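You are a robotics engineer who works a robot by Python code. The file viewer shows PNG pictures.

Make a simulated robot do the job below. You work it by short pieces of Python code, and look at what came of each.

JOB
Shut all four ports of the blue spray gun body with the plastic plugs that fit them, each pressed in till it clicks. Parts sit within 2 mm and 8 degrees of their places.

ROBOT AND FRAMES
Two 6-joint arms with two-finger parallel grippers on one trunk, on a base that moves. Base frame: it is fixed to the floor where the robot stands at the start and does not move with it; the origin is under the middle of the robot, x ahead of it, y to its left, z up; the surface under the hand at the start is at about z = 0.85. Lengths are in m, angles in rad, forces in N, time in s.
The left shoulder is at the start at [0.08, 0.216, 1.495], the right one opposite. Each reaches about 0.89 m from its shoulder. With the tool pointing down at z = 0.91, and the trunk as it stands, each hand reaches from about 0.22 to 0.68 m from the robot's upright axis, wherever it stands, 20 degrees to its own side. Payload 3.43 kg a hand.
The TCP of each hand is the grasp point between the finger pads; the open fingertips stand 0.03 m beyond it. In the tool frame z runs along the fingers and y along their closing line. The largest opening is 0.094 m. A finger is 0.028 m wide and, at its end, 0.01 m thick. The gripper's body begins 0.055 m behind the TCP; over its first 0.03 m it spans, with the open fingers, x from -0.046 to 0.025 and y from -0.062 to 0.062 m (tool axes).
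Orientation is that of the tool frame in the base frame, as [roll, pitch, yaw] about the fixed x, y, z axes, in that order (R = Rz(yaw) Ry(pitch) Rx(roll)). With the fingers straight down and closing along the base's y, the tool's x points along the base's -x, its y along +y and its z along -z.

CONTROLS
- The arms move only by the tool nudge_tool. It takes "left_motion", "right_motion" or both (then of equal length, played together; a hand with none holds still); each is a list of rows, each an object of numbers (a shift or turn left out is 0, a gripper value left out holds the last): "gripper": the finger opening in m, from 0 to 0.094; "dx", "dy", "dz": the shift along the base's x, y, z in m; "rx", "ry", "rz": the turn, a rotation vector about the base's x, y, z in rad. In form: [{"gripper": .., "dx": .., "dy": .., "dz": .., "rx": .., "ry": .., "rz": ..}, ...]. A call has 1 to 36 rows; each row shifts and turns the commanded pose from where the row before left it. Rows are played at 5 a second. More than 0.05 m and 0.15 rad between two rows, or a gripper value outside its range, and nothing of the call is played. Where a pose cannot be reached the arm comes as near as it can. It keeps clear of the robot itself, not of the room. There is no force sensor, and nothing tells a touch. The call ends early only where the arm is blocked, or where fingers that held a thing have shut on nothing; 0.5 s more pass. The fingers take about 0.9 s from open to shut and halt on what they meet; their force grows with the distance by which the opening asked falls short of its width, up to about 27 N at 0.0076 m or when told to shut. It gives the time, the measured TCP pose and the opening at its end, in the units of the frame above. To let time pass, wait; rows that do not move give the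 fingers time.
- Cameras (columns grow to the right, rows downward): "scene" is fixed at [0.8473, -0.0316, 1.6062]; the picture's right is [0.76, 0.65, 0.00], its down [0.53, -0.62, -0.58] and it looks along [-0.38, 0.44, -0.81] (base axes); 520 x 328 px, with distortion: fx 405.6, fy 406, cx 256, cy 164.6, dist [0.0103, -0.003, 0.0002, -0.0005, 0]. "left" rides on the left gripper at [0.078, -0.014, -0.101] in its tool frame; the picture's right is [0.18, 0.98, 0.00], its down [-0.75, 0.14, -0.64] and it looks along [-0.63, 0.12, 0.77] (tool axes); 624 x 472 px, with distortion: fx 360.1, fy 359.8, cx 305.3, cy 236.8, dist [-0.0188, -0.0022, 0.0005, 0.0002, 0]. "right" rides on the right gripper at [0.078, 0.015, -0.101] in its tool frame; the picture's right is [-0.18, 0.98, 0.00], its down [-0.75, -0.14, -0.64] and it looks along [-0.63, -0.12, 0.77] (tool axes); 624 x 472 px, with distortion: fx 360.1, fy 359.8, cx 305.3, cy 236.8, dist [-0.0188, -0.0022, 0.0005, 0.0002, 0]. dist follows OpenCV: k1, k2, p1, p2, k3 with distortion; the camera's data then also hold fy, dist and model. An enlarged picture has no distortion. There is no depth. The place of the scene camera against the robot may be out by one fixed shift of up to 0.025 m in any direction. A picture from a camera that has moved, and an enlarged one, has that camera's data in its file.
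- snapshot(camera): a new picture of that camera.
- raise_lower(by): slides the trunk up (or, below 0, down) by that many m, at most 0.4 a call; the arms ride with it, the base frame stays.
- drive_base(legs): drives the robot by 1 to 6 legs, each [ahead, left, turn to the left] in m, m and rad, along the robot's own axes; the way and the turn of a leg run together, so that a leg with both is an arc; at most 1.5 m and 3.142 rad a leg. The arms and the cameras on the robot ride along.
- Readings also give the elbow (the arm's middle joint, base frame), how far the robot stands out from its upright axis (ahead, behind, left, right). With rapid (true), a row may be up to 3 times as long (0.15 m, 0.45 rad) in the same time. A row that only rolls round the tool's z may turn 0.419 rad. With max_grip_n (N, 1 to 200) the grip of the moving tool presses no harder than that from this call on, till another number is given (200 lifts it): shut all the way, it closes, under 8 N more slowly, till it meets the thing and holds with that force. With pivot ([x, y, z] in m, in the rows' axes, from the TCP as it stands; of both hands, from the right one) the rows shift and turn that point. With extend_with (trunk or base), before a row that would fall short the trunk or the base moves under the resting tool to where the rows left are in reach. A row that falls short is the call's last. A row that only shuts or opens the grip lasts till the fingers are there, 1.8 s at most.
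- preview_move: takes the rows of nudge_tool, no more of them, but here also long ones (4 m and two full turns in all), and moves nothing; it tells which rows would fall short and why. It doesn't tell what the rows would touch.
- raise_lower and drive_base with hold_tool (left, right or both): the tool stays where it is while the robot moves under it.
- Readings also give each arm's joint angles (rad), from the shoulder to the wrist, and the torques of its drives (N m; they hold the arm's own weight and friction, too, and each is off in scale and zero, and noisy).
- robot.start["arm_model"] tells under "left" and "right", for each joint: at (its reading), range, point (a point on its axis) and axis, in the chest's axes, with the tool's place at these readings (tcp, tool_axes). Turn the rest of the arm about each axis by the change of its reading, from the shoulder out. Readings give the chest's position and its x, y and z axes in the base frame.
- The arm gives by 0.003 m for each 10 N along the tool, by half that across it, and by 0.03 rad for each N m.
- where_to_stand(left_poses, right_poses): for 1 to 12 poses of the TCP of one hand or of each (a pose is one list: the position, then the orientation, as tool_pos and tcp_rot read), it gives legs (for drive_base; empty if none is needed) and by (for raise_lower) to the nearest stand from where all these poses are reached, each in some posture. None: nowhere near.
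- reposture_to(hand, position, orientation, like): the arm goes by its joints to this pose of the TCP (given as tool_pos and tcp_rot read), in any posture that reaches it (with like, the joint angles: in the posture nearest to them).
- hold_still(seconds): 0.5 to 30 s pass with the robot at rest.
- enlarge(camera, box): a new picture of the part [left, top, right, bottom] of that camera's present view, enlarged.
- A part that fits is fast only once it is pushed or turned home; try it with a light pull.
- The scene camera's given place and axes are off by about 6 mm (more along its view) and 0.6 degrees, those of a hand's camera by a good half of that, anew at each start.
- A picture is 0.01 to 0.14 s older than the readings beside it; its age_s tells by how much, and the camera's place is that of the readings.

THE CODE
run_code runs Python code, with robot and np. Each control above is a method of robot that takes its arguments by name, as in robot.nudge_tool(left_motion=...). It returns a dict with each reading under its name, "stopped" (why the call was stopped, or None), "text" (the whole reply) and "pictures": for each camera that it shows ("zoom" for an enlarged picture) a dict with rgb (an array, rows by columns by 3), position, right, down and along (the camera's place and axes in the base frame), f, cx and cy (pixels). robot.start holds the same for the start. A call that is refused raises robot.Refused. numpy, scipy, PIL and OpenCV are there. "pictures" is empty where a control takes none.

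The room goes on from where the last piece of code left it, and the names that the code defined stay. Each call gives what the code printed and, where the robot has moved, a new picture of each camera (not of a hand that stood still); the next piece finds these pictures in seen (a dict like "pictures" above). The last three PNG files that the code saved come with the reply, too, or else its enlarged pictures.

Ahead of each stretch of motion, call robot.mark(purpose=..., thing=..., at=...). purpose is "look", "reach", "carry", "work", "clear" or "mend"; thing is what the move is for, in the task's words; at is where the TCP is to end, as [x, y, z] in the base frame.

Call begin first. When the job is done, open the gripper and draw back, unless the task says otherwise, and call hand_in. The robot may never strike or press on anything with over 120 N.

Request:
begin()

```text
The code runs in /workdir/runs/start0.
time: 0.0
left_tool_pos: [0.4323, 0.4607, 1.0006]
left_tcp_rot: [-3.141, -0.001, -3.14]
left_gripper_width: 0.0941
left_joint angles: [0.607, 0.216, 0.0, 1.646, 0.0, -1.862, -0.607]
left_joint torques: [0.27, 12.68, -0.09, 6.78, -0.03, 0.1, 0.0]
left_elbow: [0.1726, 0.2815, 1.1497]
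right_tool_pos: [0.5306, 0.0207, 1.0852]
right_tcp_rot: [-3.141, 0.0, -3.141]
right_gripper_width: 0.0943
right_joint angles: [-0.482, 0.494, 0.0, 1.499, 0.0, -1.993, 0.482]
right_joint torques: [-0.58, 15.43, -0.35, 7.33, 0.01, -0.11, 0.0]
right_elbow: [0.2576, -0.1198, 1.197]
trunk travel left (down, up): [-0.827, 0.013]
robot x, y, heading: [0.0018, -0.0012, -0.003]
stands out: [0.584, 0.332, 0.523, 0.31]
chest position: [0.0002, -0.0007, 1.4955]
chest axes: [[1.0, 0.0, -0.0002], [0.0, 1.0, -0.0001], [0.0002, 0.0001, 1.0]]
at 0 s; pictures: scene, right, left
```

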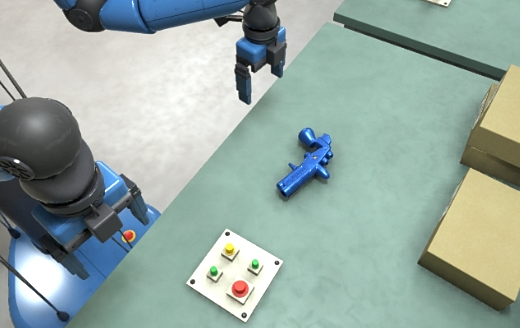

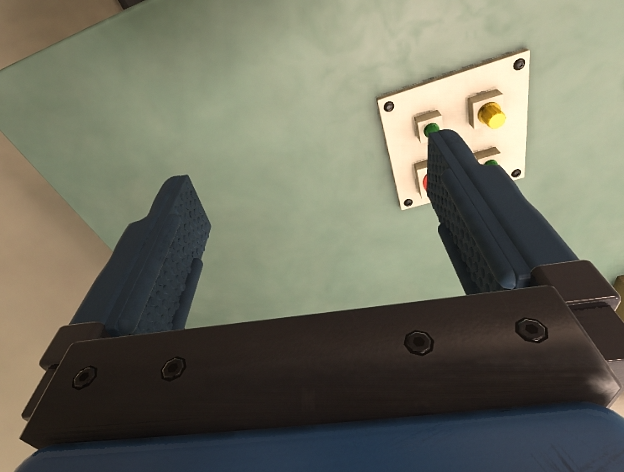

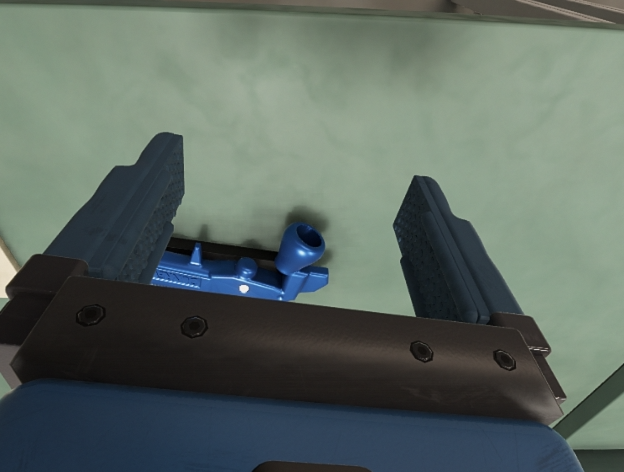

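```python
print(robot.start.keys())
for k,v in robot.start['pictures'].items():
    print(k,{a:(b if a!='rgb' else b.shape) for a,b in v.items()})
print(robot.start['arm_model'])
r=robot.enlarge(camera='scene',box=[255,115,355,205])
print(r['text'])
r=robot.enlarge(camera='left',box=[140,190,350,320])
print(r['text'])
```

```text
dict_keys(['stopped', 'text', 'time', 'left_tool_pos', 'left_tcp_rot', 'left_gripper_width', 'left_joint angles', 'left_joint torques', 'left_elbow', 'right_tool_pos', 'right_tcp_rot', 'right_gripper_width', 'right_joint angles', 'right_joint torques', 'right_elbow', 'trunk travel left (down, up)', 'robot x, y, heading', 'stands out', 'chest position', 'chest axes', 'pictures', 'arm_model'])
scene {'position': array([ 0.8473, -0.0316,  1.6062]), 'right': array([0.7596, 0.6504, 0.    ]), 'down': array([ 0.5296, -0.6184, -0.5806]), 'along': array([-0.3776,  0.441 , -0.8142]), 'f': 405.6, 'cx': 256.0, 'cy': 164.6, 'fy': 406.0, 'dist': array([ 0.0103, -0.003 ,  0.0002, -0.0005,  0.    ]), 'model': 'radial', 'age_s': 0.027, 'rgb': (328, 520, 3)}
right {'position': array([0.4525, 0.0351, 1.1868]), 'right': array([ 1.833e-01,  9.831e-01, -3.000e-04]), 'down': array([ 0.7525, -0.1402,  0.6435]), 'along': array([ 0.6326, -0.1181, -0.7655]), 'f': 360.1, 'cx': 305.3, 'cy': 236.8, 'fy': 359.8, 'dist': array([-0.0188, -0.0022,  0.0005,  0.0002,  0.    ]), 'model': 'radial', 'age_s': 0.032, 'rgb': (472, 624, 3)}
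left {'position': array([0.3541, 0.446 , 1.1015]), 'right': array([-0.1839,  0.9829,  0.0013]), 'down': array([0.7529, 0.14  , 0.6431]), 'along': array([ 0.6319,  0.1192, -0.7658]), 'f': 360.1, 'cx': 305.3, 'cy': 236.8, 'fy': 359.8, 'dist': array([-0.0188, -0.0022,  0.0005,  0.0002,  0.    ]), 'model': 'radial', 'age_s': 0.047, 'rgb': (472, 624, 3)}
{'left': {'at': [0.6079, 0.21625, 0.0, 1.64585, 0.0, -1.86209, -0.6079], 'range': [[-1.8675, 1.8675], [-1.15192, 2.16421], [0.0, 0.0], [0.03491, 2.56563], [-2.86234, 2.86234], [-2.00713, 2.00713], [-3.00197, 3.00197]], 'point': [[0.0796, 0.2155, 0.1021], [0.0797, 0.2155, 0.0003], [0.0988, 0.2288, -0.1059], [0.1732, 0.2806, -0.3458], [0.2619, 0.3422, -0.352], [0.4316, 0.4604, -0.29], [0.4316, 0.4604, -0.36]], 'axis': [[-0.0002, -0.0001, 1.0], [0.5712, -0.8208, 0.0], [0.0, 0.0, 0.0], [0.5712, -0.8208, 0.0], [-0.7862, -0.5471, -0.2874], [0.5712, -0.8208, 0.0], [-0.0002, -0.0001, 1.0]], 'slides': [False, False, False, False, False, False, False], 'tcp': [0.4317, 0.4604, -0.495], 'tool_axes': [[-1.0, 0.0, -0.0002], [0.0, 1.0, 0.0001], [0.0002, 0.0001, -1.0]]}, 'right': {'at': [-0.48189, 0.49358, 0.0, 1.49924, 0.0, -1.99282, 0.48189], 'range': [[-1.8675, 1.8675], [-1.15192, 2.16421], [0.0, 0.0], [0.03491, 2.56563], [-2.86234, 2.86234], [-2.00713, 2.00713], [-3.00197, 3.00197]], 'point': [[0.0796, -0.2158, 0.1021], [0.0797, -0.2158, 0.0002], [0.1253, -0.1919, -0.0955], [0.2608, -0.1211, -0.3014], [0.3564, -0.0711, -0.2935], [0.5309, 0.0202, -0.205], [0.5309, 0.0202, -0.275]], 'axis': [[0.0002, 0.0001, -1.0], [0.4634, -0.8861, 0.0], [0.0, 0.0, 0.0], [0.4634, -0.8861, 0.0], [0.8083, 0.4227, 0.4099], [0.4634, -0.8862, 0.0001], [0.0003, 0.0001, -1.0]], 'slides': [False, False, False, False, False, False, False], 'tcp': [0.531, 0.0202, -0.41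], 'tool_axes': [[-1.0, 0.0, -0.0003], [0.0, 1.0, 0.0001], [0.0003, 0.0001, -1.0]]}}
3.64 times; it has an f, cx and cy of its own
2.96 times; it has an f, cx and cy of its own
at 0 s; pictures: 002_zoom.png, 003_zoom.png
```

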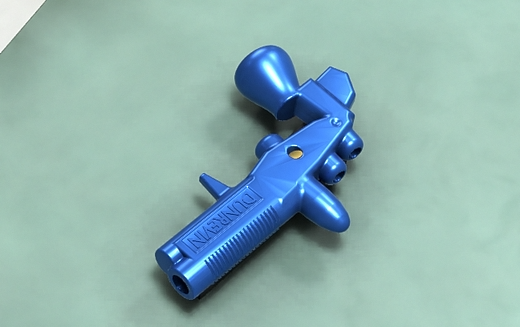

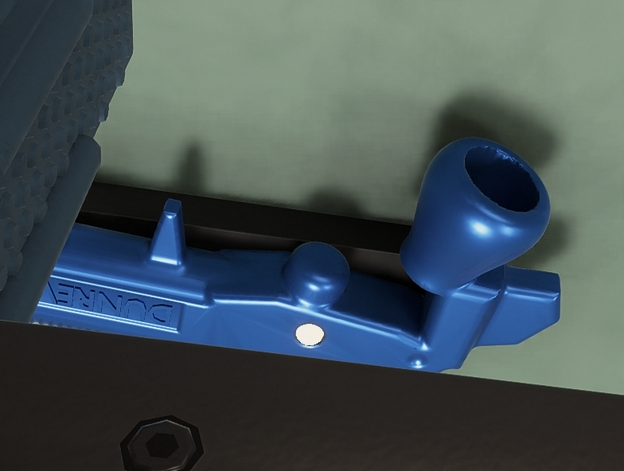

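```python
from PIL import Image
import cv2
def sv(p,name,scale=1):
    im=Image.fromarray(p['rgb'] if isinstance(p,dict) else p)
    if scale!=1: im=im.resize((int(im.width*scale),int(im.height*scale)),Image.LANCZOS)
    im.save(name)
def zoom(cam,box):
    return robot.enlarge(camera=cam,box=list(box))['pictures']['zoom']
t=[[zoom('scene',[x,y,x+260,y+164])['rgb'] for x in (0,260)] for y in (0,164)]
sv(np.vstack([np.hstack(r) for r in t]),'a.png',1.5)
t=[[zoom('left',[x,y,x+312,y+236])['rgb'] for x in (0,312)] for y in (0,236)]
sv(np.vstack([np.hstack(r) for r in t]),'b.png')
t=[[zoom('right',[x,y,x+312,y+236])['rgb'] for x in (0,312)] for y in (0,236)]
sv(np.vstack([np.hstack(r) for r in t]),'c.png')
```

```text
at 0 s; pictures: a.png, b.png, c.png
```

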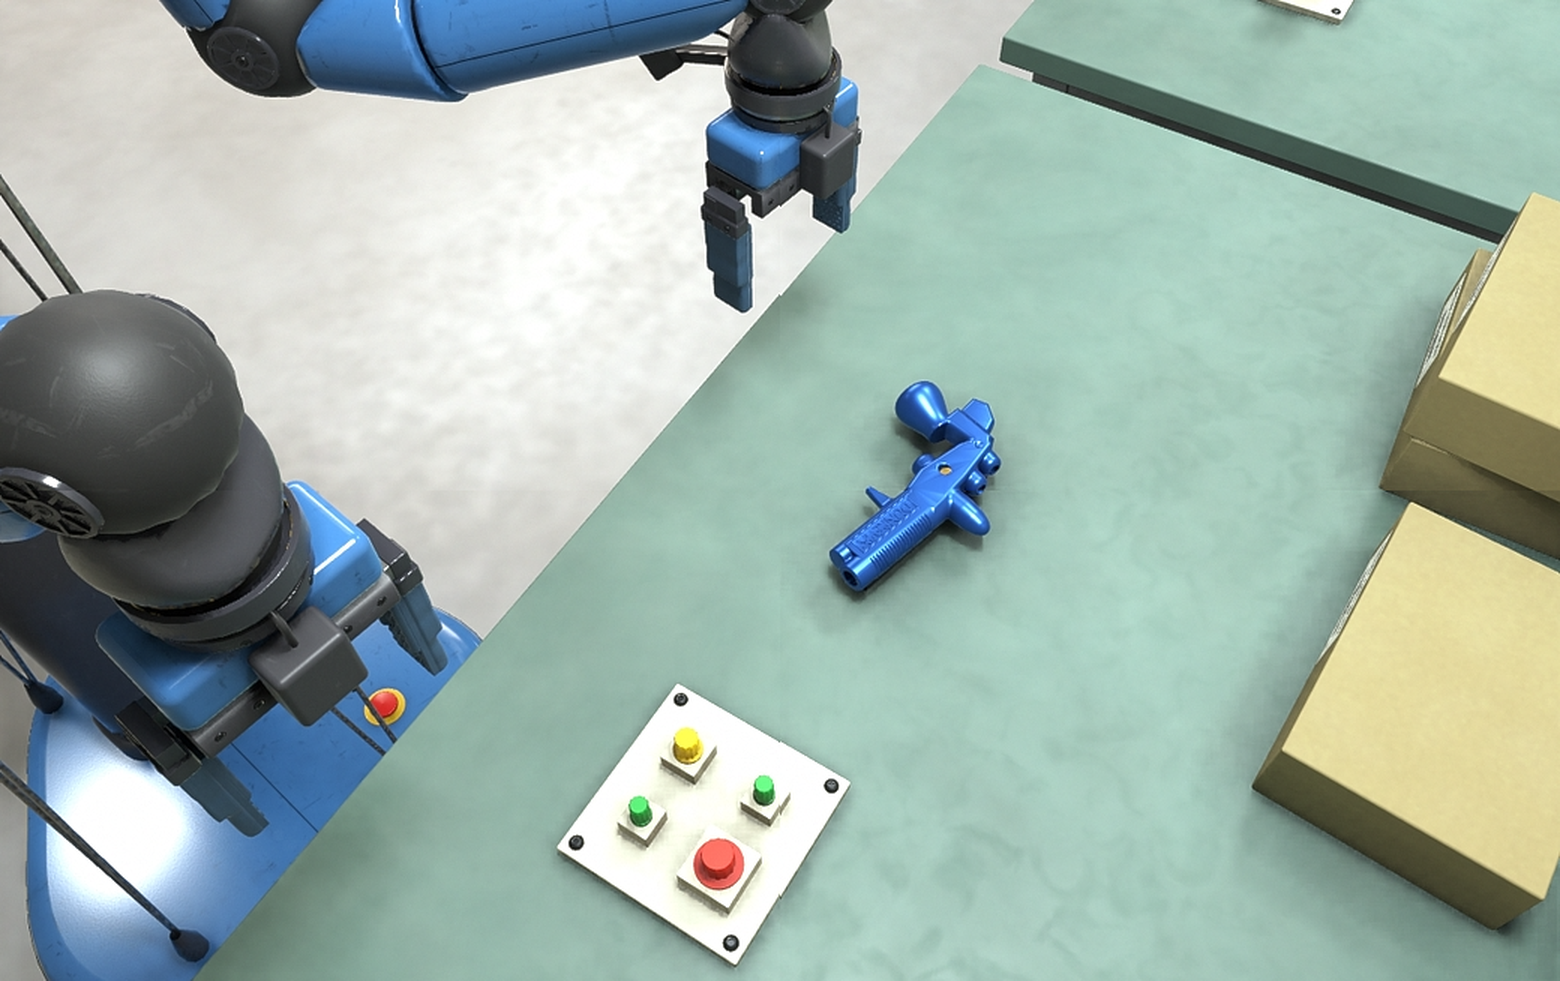

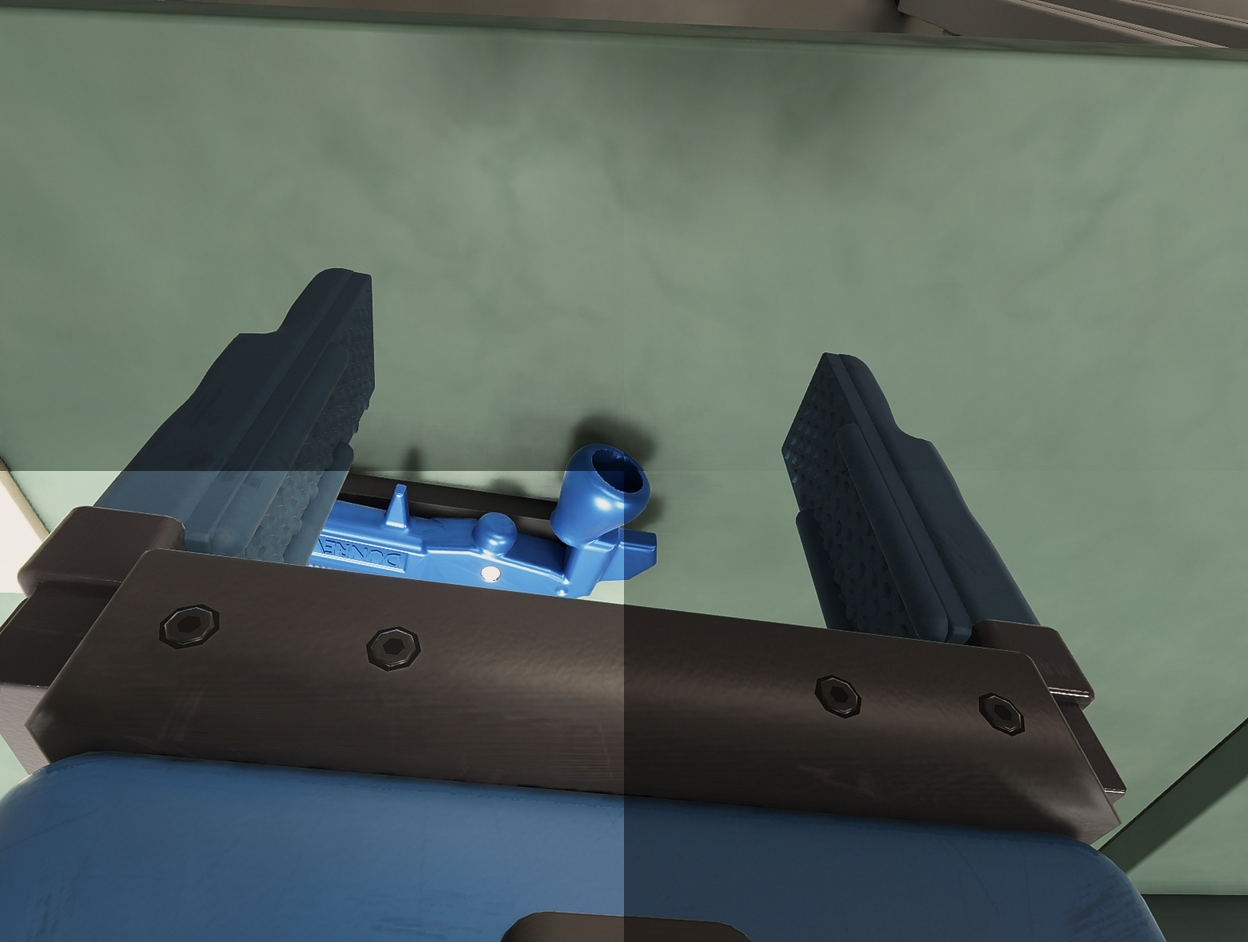

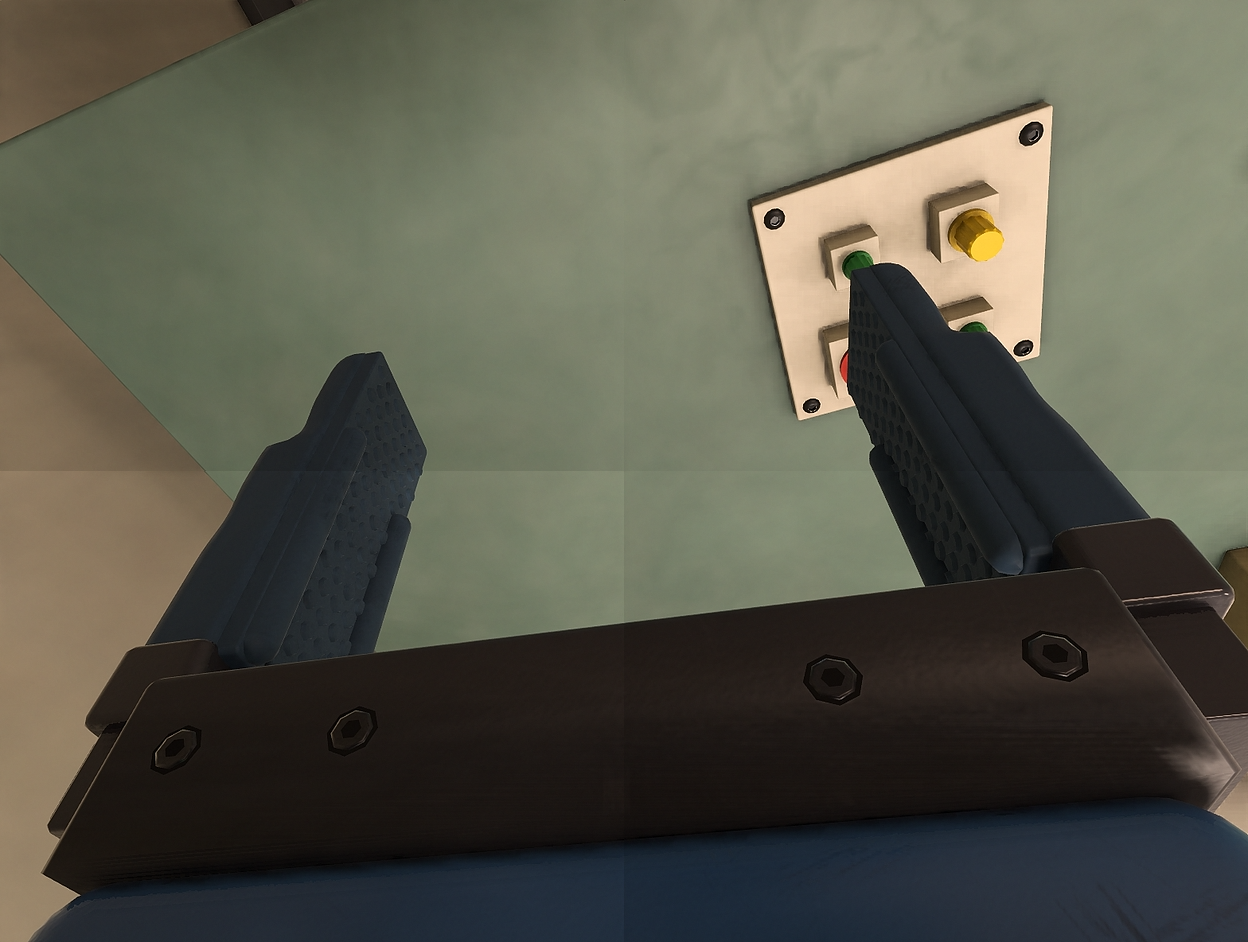

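```python
Z={}
Z['rack']=zoom('scene',[185,228,285,322])
Z['rack2']=zoom('scene',[195,240,282,295+10])
Z['rackR']=zoom('right',[400,80,530,180])
Z['gunA']=zoom('scene',[285,120,345,170])
Z['gunB']=zoom('scene',[270,155,335,205])
sv(Z['rack2'],'a.png',2.5)
sv(Z['rackR'],'b.png',2)
print([ (k,v['rgb'].shape) for k,v in Z.items()])
h=min(Z['gunA']['rgb'].shape[0],Z['gunB']['rgb'].shape[0])
sv(np.hstack([Z['gunA']['rgb'][:h],Z['gunB']['rgb'][:h]]),'c.png',1.8)
```

```text
[('rack', (327, 520, 3)), ('rack2', (327, 520, 3)), ('rackR', (471, 624, 3)), ('gunA', (327, 520, 3)), ('gunB', (327, 520, 3))]
at 0 s; pictures: a.png, b.png, c.png
```

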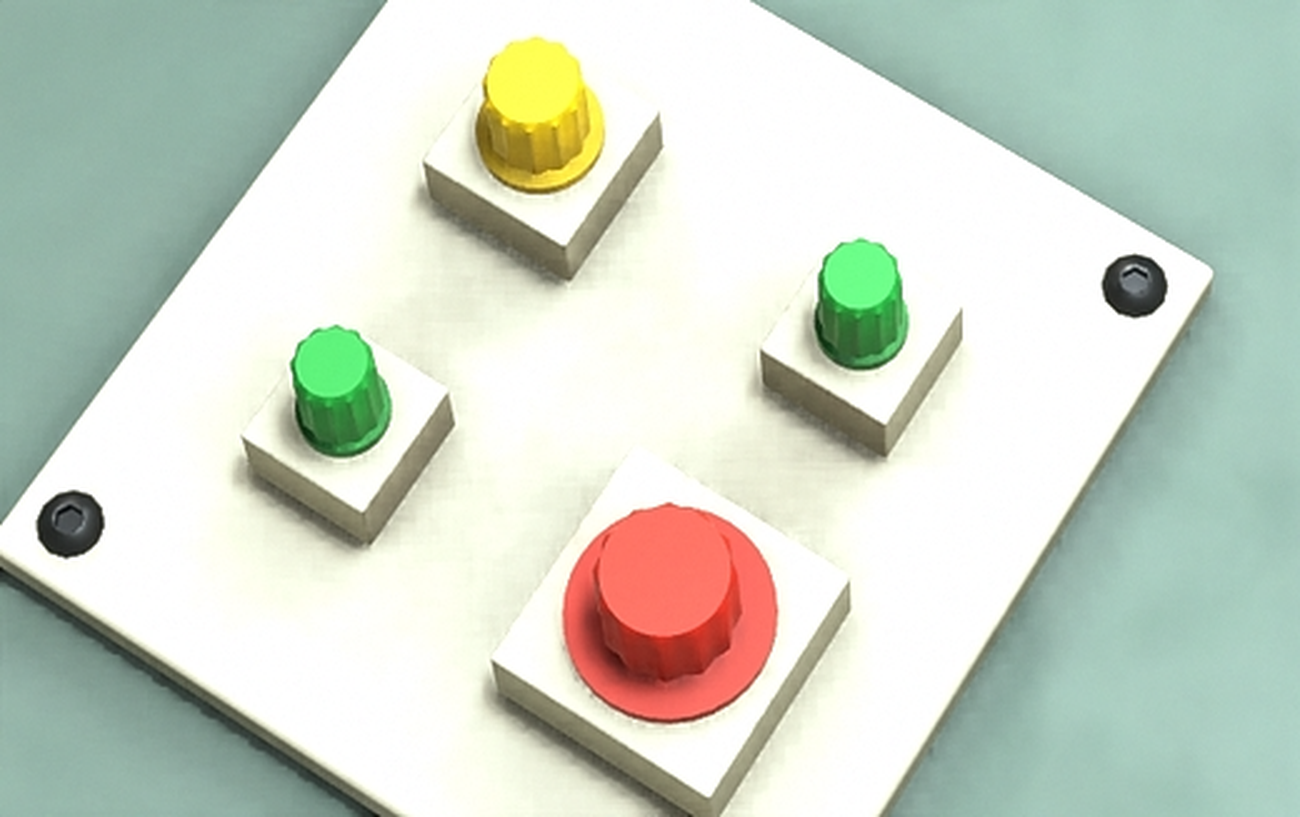

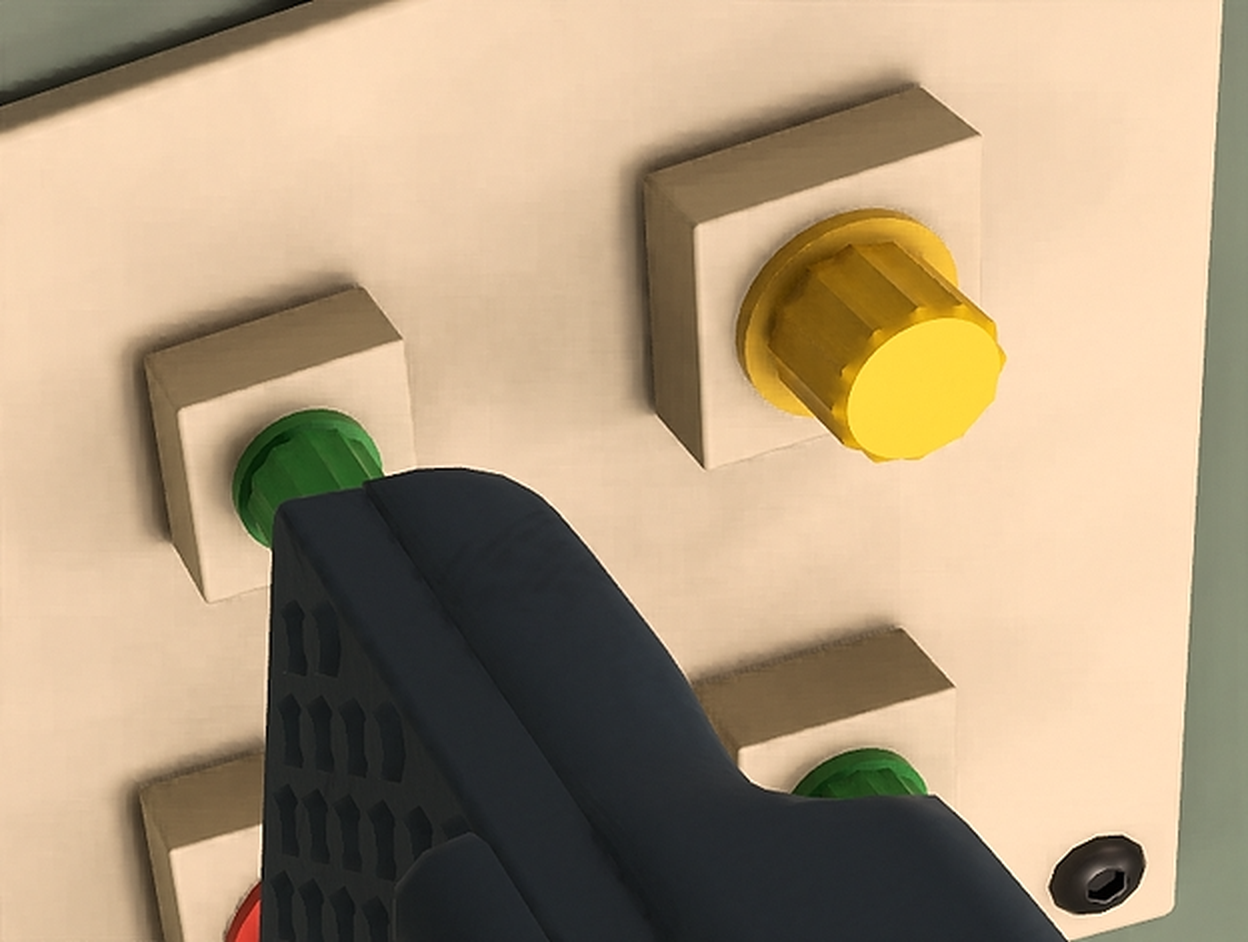

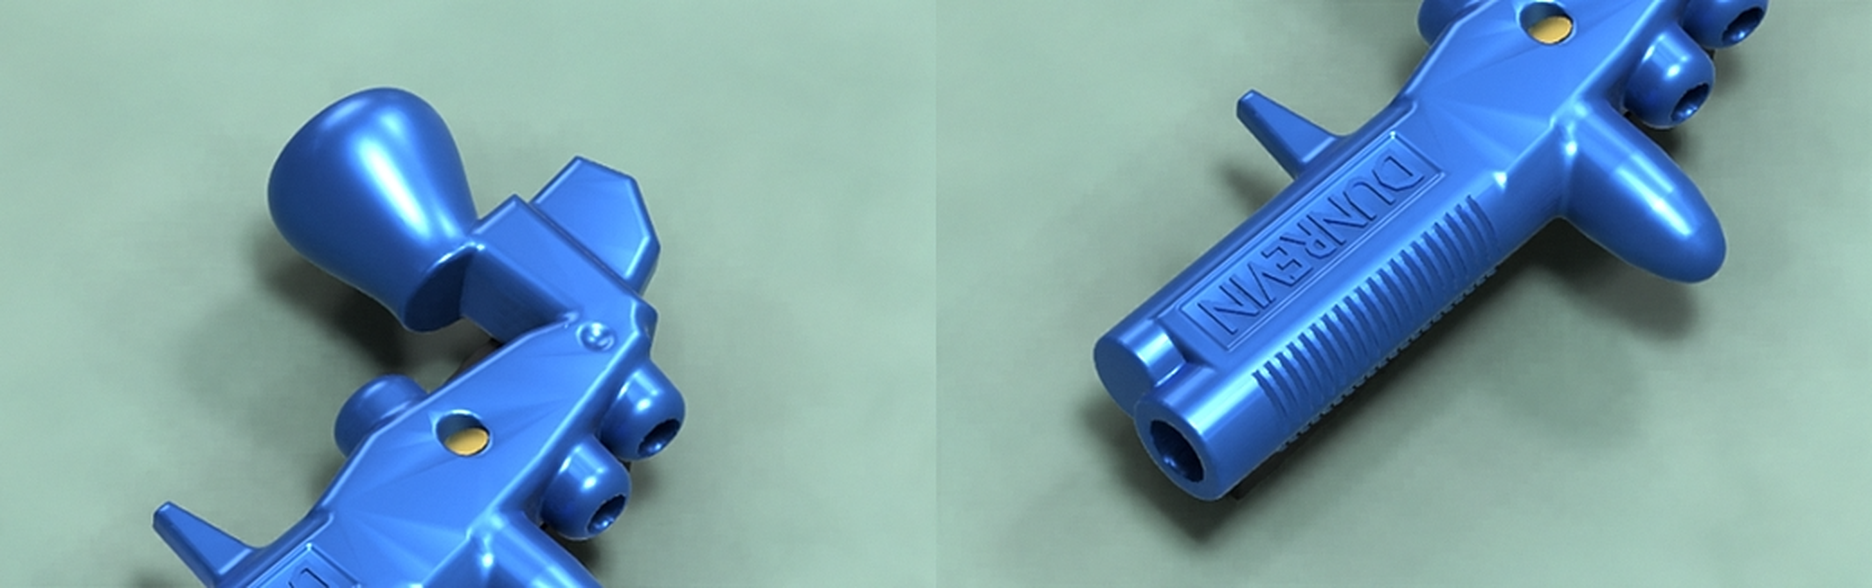

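```python
Z['L1']=zoom('left',[240,210,344,310])
Z['L2']=zoom('left',[150,220,260,300])
def gam(im,g=0.55): return (255*(im/255.)**g).astype(np.uint8)
sv(gam(Z['L1']['rgb']),'a.png',2)
sv(gam(Z['L2']['rgb']),'b.png',2)
Z['gun']=zoom('scene',[262,122,349,202])
sv(gam(Z['gun']['rgb'],0.6),'c.png',3)
for k in ['L1','L2','gun']: print(k,Z[k]['f'],Z[k]['cx'],Z[k]['cy'],Z[k]['along'],Z[k].keys())
```

```text
L1 1693.6 374.6 126.1 [ 0.6319  0.1192 -0.7658] dict_keys(['position', 'right', 'down', 'along', 'f', 'cx', 'cy', 'age_s', 'rgb'])
L2 2031.9 879.8 104.2 [ 0.6319  0.1192 -0.7658] dict_keys(['position', 'right', 'down', 'along', 'f', 'cx', 'cy', 'age_s', 'rgb'])
gun 1661.2 57.3 174.2 [-0.3776  0.441  -0.8142] dict_keys(['position', 'right', 'down', 'along', 'f', 'cx', 'cy', 'age_s', 'rgb'])
at 0 s; pictures: a.png, b.png, c.png
```

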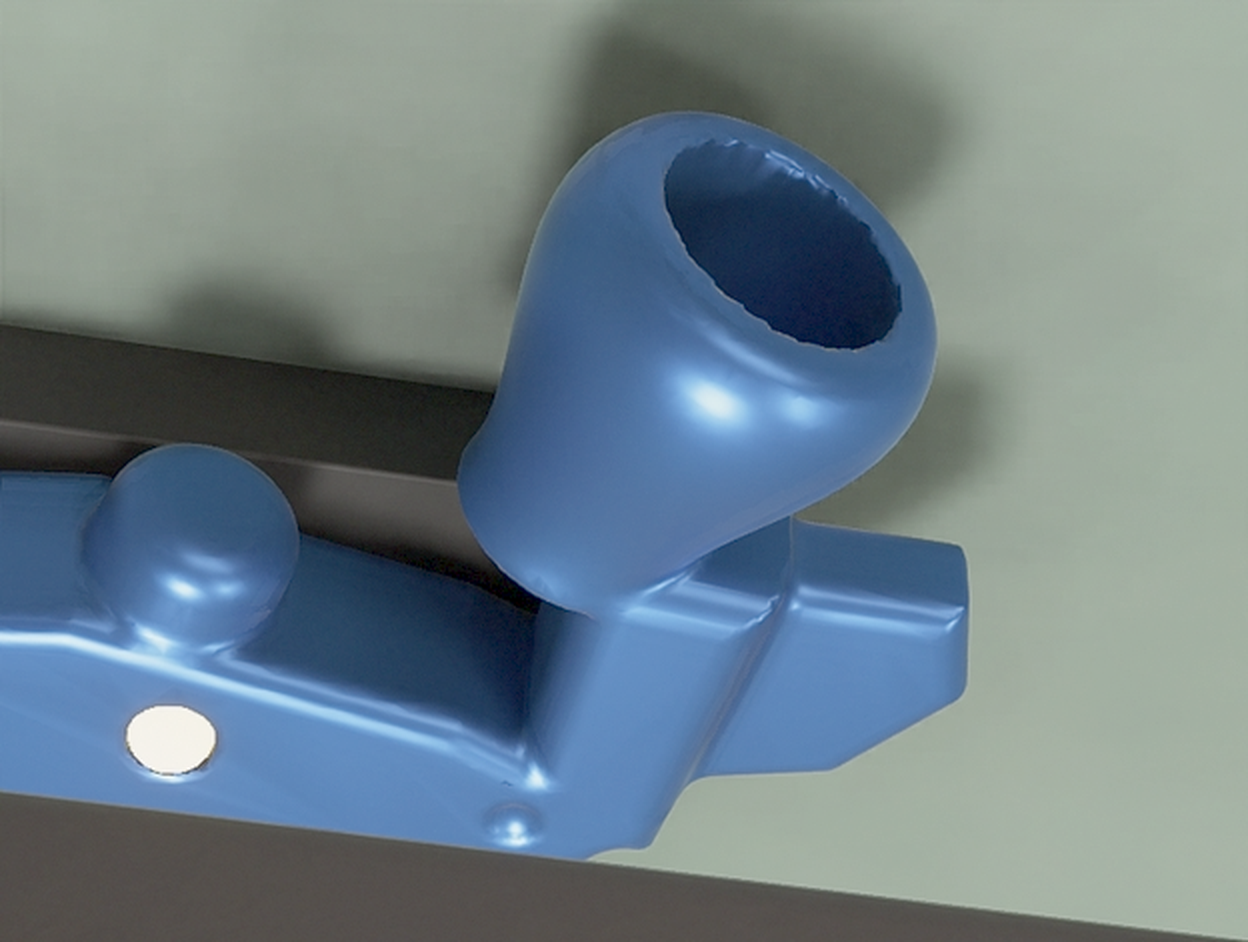

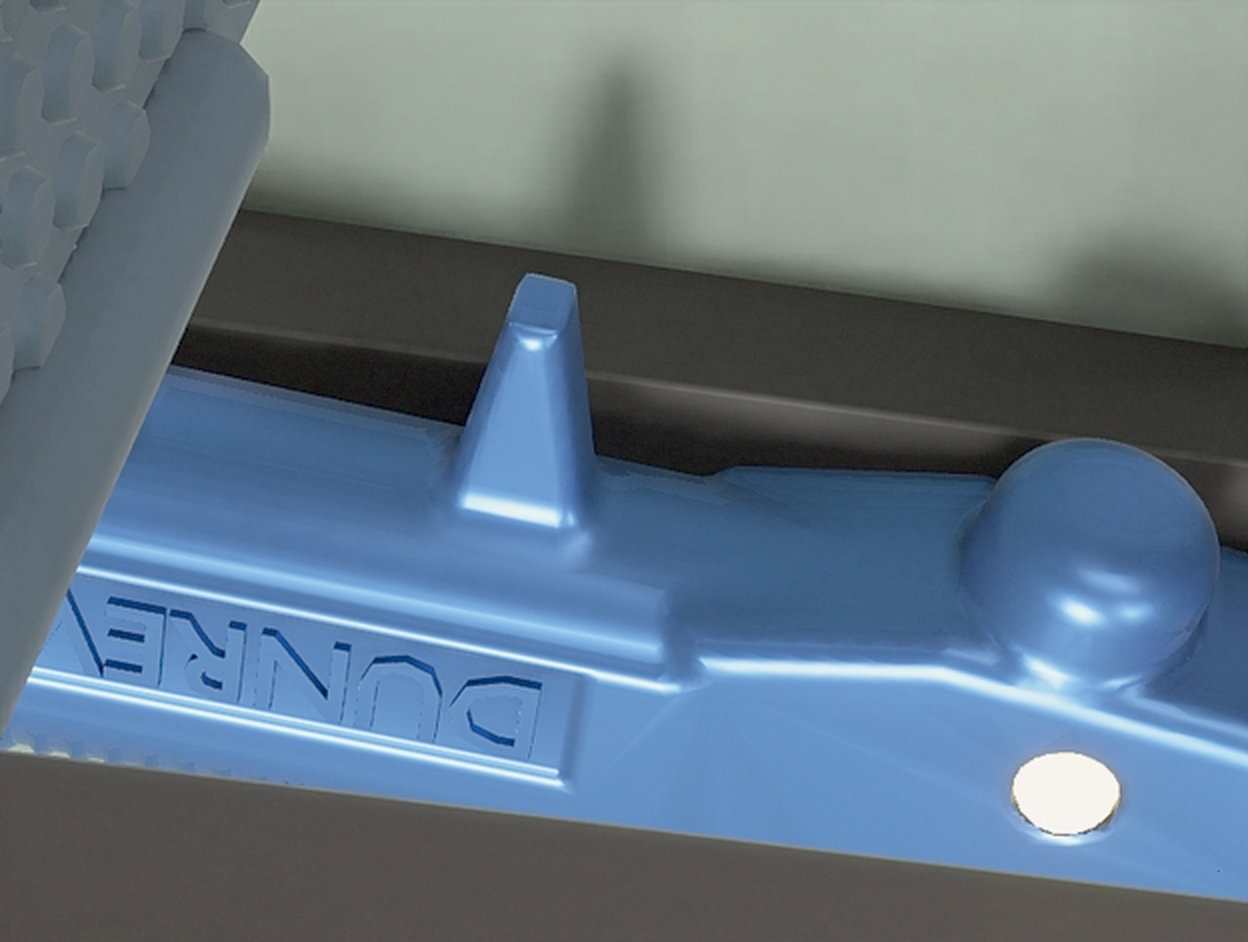

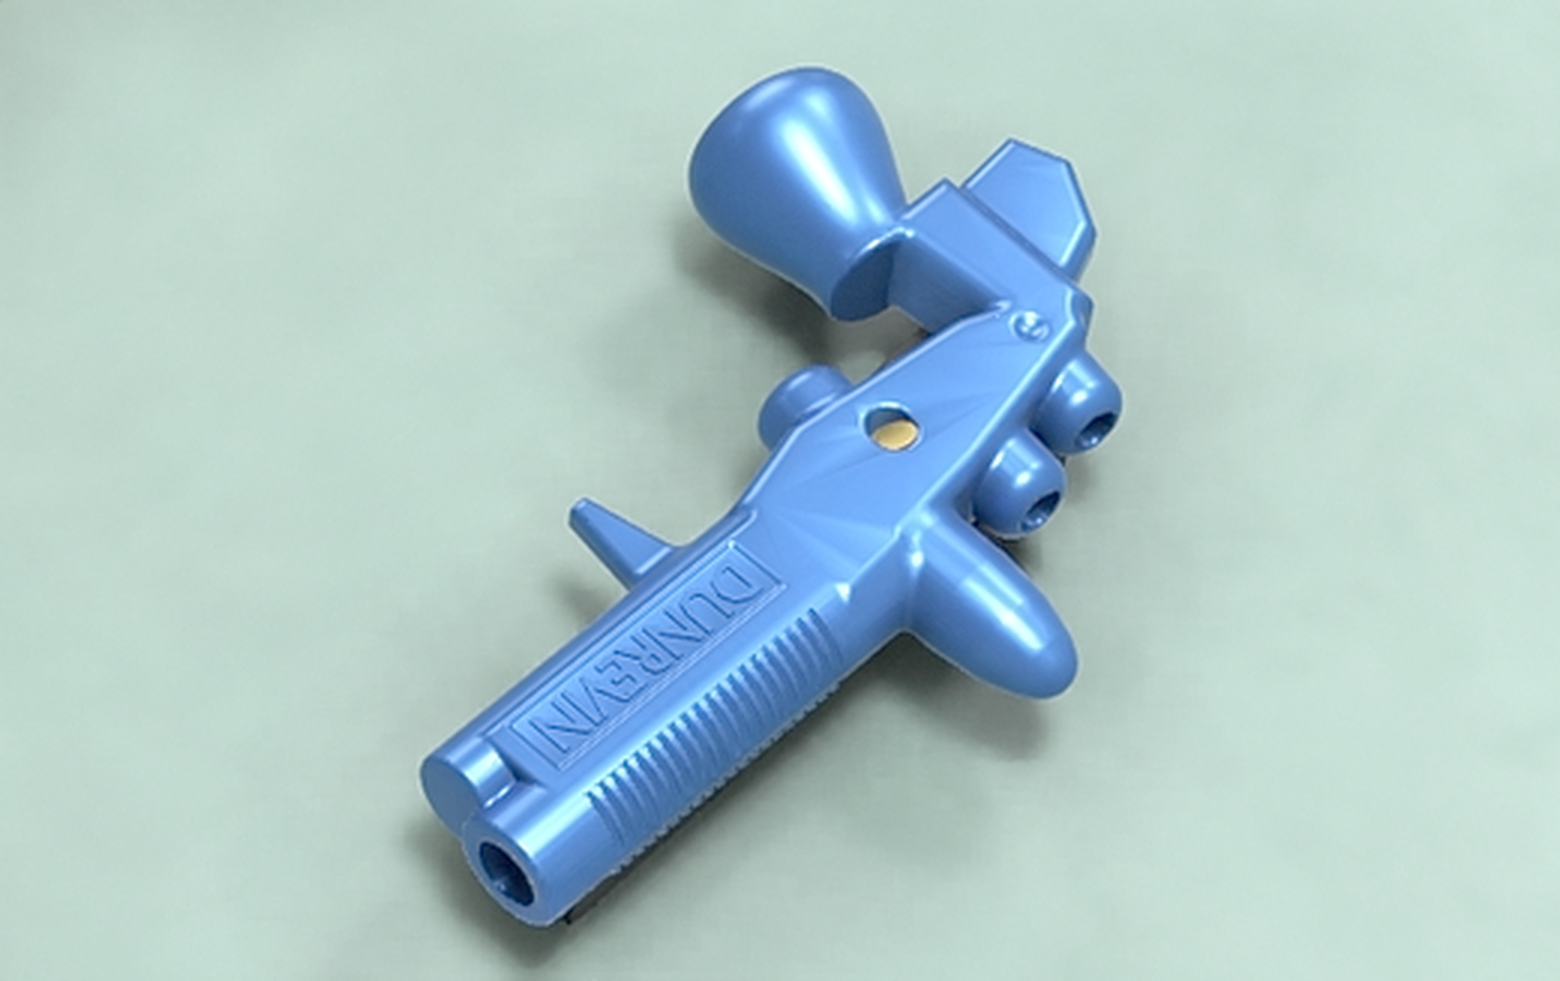

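```python
np.set_printoptions(precision=4,suppress=True,linewidth=150)
from scipy.spatial.transform import Rotation as Rot
from scipy.optimize import least_squares
def ray(p,uv,s=1):
    u=(uv[0]+.5)/s-.5; v=(uv[1]+.5)/s-.5
    if 'dist' in p:
        K=np.array([[p['f'],0,p['cx']],[0,p.get('fy',p['f']),p['cy']],[0,0,1]])
        x,y=cv2.undistortPoints(np.array([[[u,v]]],float),K,np.array(p['dist']))[0,0]
    else: x=(u-p['cx'])/p['f']; y=(v-p['cy'])/p['f']
    d=p['along']+x*p['right']+y*p['down']
    return np.array(p['position']),d/np.linalg.norm(d)
def proj(p,X,s=1):
    X=np.atleast_2d(X)-p['position']; z=X@p['along']; x=X@p['right']/z; y=X@p['down']/z
    if 'dist' in p:
        k1,k2,p1,p2,k3=p['dist']; r2=x*x+y*y; c=1+k1*r2+k2*r2*r2
        x,y=x*c+2*p1*x*y+p2*(r2+2*x*x), y*c+p1*(r2+2*y*y)+2*p2*x*y
    return (np.c_[p['f']*x+p['cx'],p.get('fy',p['f'])*y+p['cy']]+.5)*s-.5
def tri(*rays):
    A=np.zeros((3,3));b=np.zeros(3)
    for o,d in rays:
        M=np.eye(3)-np.outer(d,d);A+=M;b+=M@o
    X=np.linalg.solve(A,b)
    return X,[round(float(np.linalg.norm(np.cross(X-o,d)))*1000,1) for o,d in rays]
def onz(r,z):
    o,d=r; return o+d*(z-o[2])/d[2]
G=Z['gun']
for n,a,k,b in [('dimple',(1030,326),'L1',(514,824)),('hole',(888,427),'L1',(171,745)),('spur',(580,503),'L2',(537,340)),('fin',(1010,143),'L1',(958,622)),('lab1',(735,543),'L2',(580,678)),('lab2',(785,587),'L2',(565,783))]:
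    print(n,*tri(ray(G,a,3),ray(Z[k],b,2)))
for n,a,b in [('yellowtop',(533,81),(923,388)),('screw',(1134,275),(1106,884)),('yblockcorner',(424,163),(695,226)),('yblock2',(567,246),(706,468)),('gblock',(243,437),(181,408)),('gblock2',(365,512),(208,601)),('platecorner',(1214,270),(1174,912))]:
    print(n,*tri(ray(Z['rack2'],a,2.5),ray(Z['rackR'],b,2)))
S0=robot.start['pictures']
Z['fl']=zoom('scene',[220,50,307,110]); Z['fr']=zoom('scene',[40,190,170,290])
sv(gam(Z['fl']['rgb'],.7),'a.png',2);sv(gam(Z['fr']['rgb'],.7),'b.png',2)
def pose(r,h): return np.array(r[h+'_tool_pos']),Rot.from_euler('xyz',r[h+'_tcp_rot']).as_matrix()
for h,k in (('left','fl'),('right','fr')):
    p,R=pose(robot.start,h)
    for x in (-.012,.012):
        for y in (-.047,.047):
            print(h,x,y,proj(Z[k],p+R@[x,y,.03],2))
```

```text
dimple [0.6048 0.4772 0.8947] [9.0, 9.0]
hole [0.5983 0.4436 0.895 ] [7.9, 7.9]
spur [0.5635 0.4015 0.8876] [6.6, 6.6]
fin [0.5759 0.5141 0.8891] [9.0, 9.0]
lab1 [0.5919 0.4068 0.8943] [7.7, 7.7]
lab2 [0.6041 0.4054 0.8939] [7.5, 7.5]
yellowtop [0.6008 0.1766 0.8895] [2.4, 2.4]
screw [0.6814 0.2221 0.8566] [3.0, 3.0]
yblockcorner [0.5903 0.1619 0.8697] [2.2, 2.2]
yblock2 [0.6157 0.1662 0.869 ] [2.4, 2.4]
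gblock [0.5994 0.1136 0.8701] [1.7, 1.7]
gblock2 [0.6209 0.117  0.8697] [1.9, 1.9]
platecorner [0.6894 0.2324 0.8527] [2.7, 2.7]
left -0.012 -0.047 [[354.0717 638.0998]]
left -0.012 0.047 [[655.8855 382.1033]]
left 0.012 -0.047 [[262.4932 580.1026]]
left 0.012 0.047 [[565.4868 329.2563]]
right -0.012 -0.047 [[435.8672 564.7318]]
right -0.012 0.047 [[776.8439 260.1365]]
right 0.012 -0.047 [[368.3234 494.4365]]
right 0.012 0.047 [[708.8403 199.0491]]
at 0 s; pictures: a.png, b.png
```

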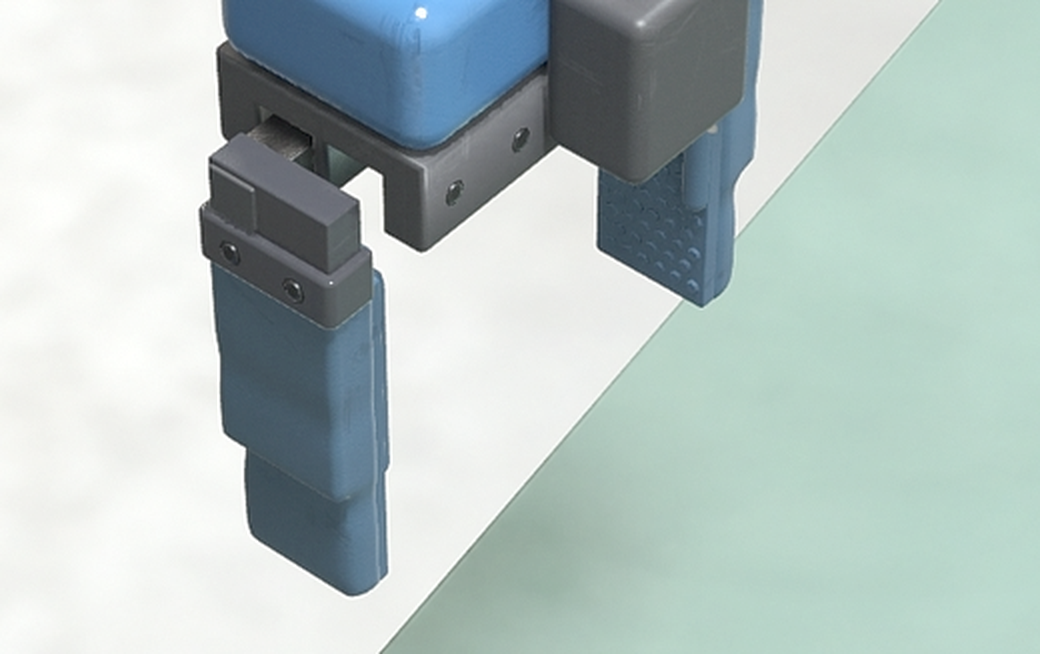

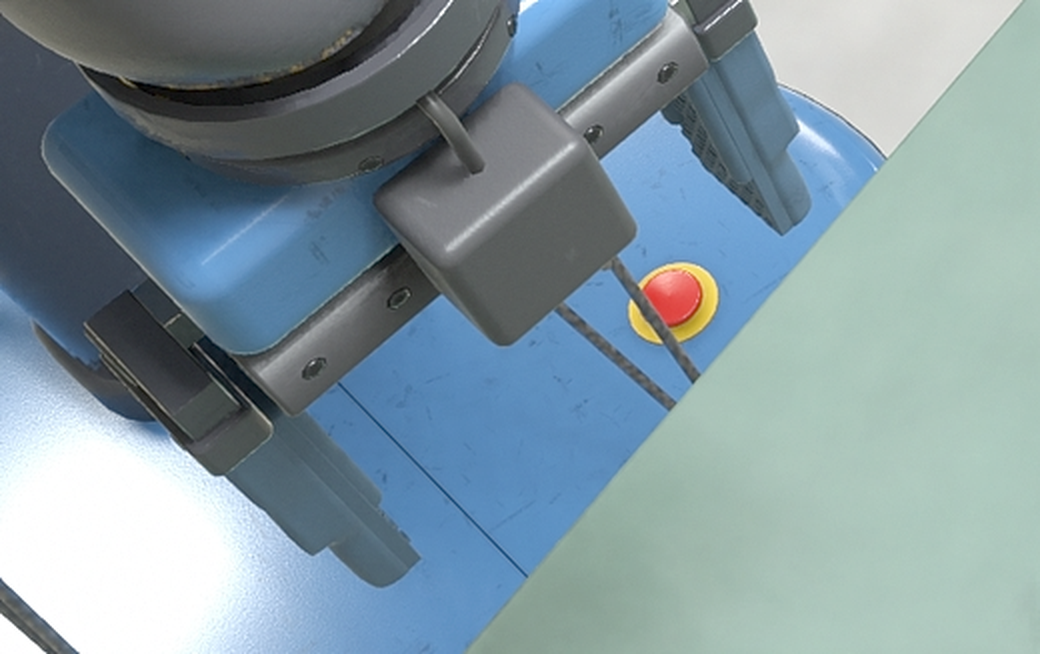

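```python
last=robot.start
def tag(p,cam,r=None):
    r=r or last
    p=dict(p); p['cam']=cam; p['L']=pose(r,'left'); p['R']=pose(r,'right'); p['wL']=r['left_gripper_width']; p['wR']=r['right_gripper_width']; return p
def zoom(cam,box):
    return tag(robot.enlarge(camera=cam,box=[int(round(b)) for b in box])['pictures']['zoom'],cam)
for k,c in dict(rack='scene',rack2='scene',rackR='right',gunA='scene',gunB='scene',L1='left',L2='left',gun='scene',fl='scene',fr='scene').items(): Z[k]=tag(Z[k],c)
for c in S0: Z['s0'+c]=tag(S0[c],c)
Z['ltA']=zoom('left',[130,125,234,204]);Z['ltB']=zoom('left',[355,162,459,241])
Z['rtA']=zoom('right',[150,162,254,241]);Z['rtB']=zoom('right',[380,125,484,204])
sv(np.vstack([np.hstack([gam(Z['ltA']['rgb']),gam(Z['ltB']['rgb'])]),np.hstack([gam(Z['rtA']['rgb']),gam(Z['rtB']['rgb'])])]),'a.png')
print(Z['ltA']['rgb'].shape)
for h,H,ks in (('left','L',('ltA','ltB')),('right','R',('rtA','rtB'))):
    p,R=Z['ltA'][H]
    for k,y in zip(ks,(-.047,.047)):
        for x in (.014,-.014): print(k,x,y,proj(Z[k],p+R@[x,y,.03]))
Z['rackR0']=zoom('right',[340,45,565,215]); sv(Z['rackR0'],'b.png',2); sv(Z['rack'],'c.png',3)
```

```text
(471, 624, 3)
ltA 0.014 -0.047 [[364.3785  39.9346]]
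ltA -0.014 -0.047 [[372.0435 400.9249]]
ltB 0.014 0.047 [[408.247   52.3519]]
ltB -0.014 0.047 [[267.5438 365.7486]]
rtA 0.014 -0.047 [[228.5063  46.7641]]
rtA -0.014 -0.047 [[368.9206 359.6311]]
rtB 0.014 0.047 [[237.7323  30.2029]]
rtB -0.014 0.047 [[230.9398 391.0594]]
at 0 s; pictures: a.png, b.png, c.png
```

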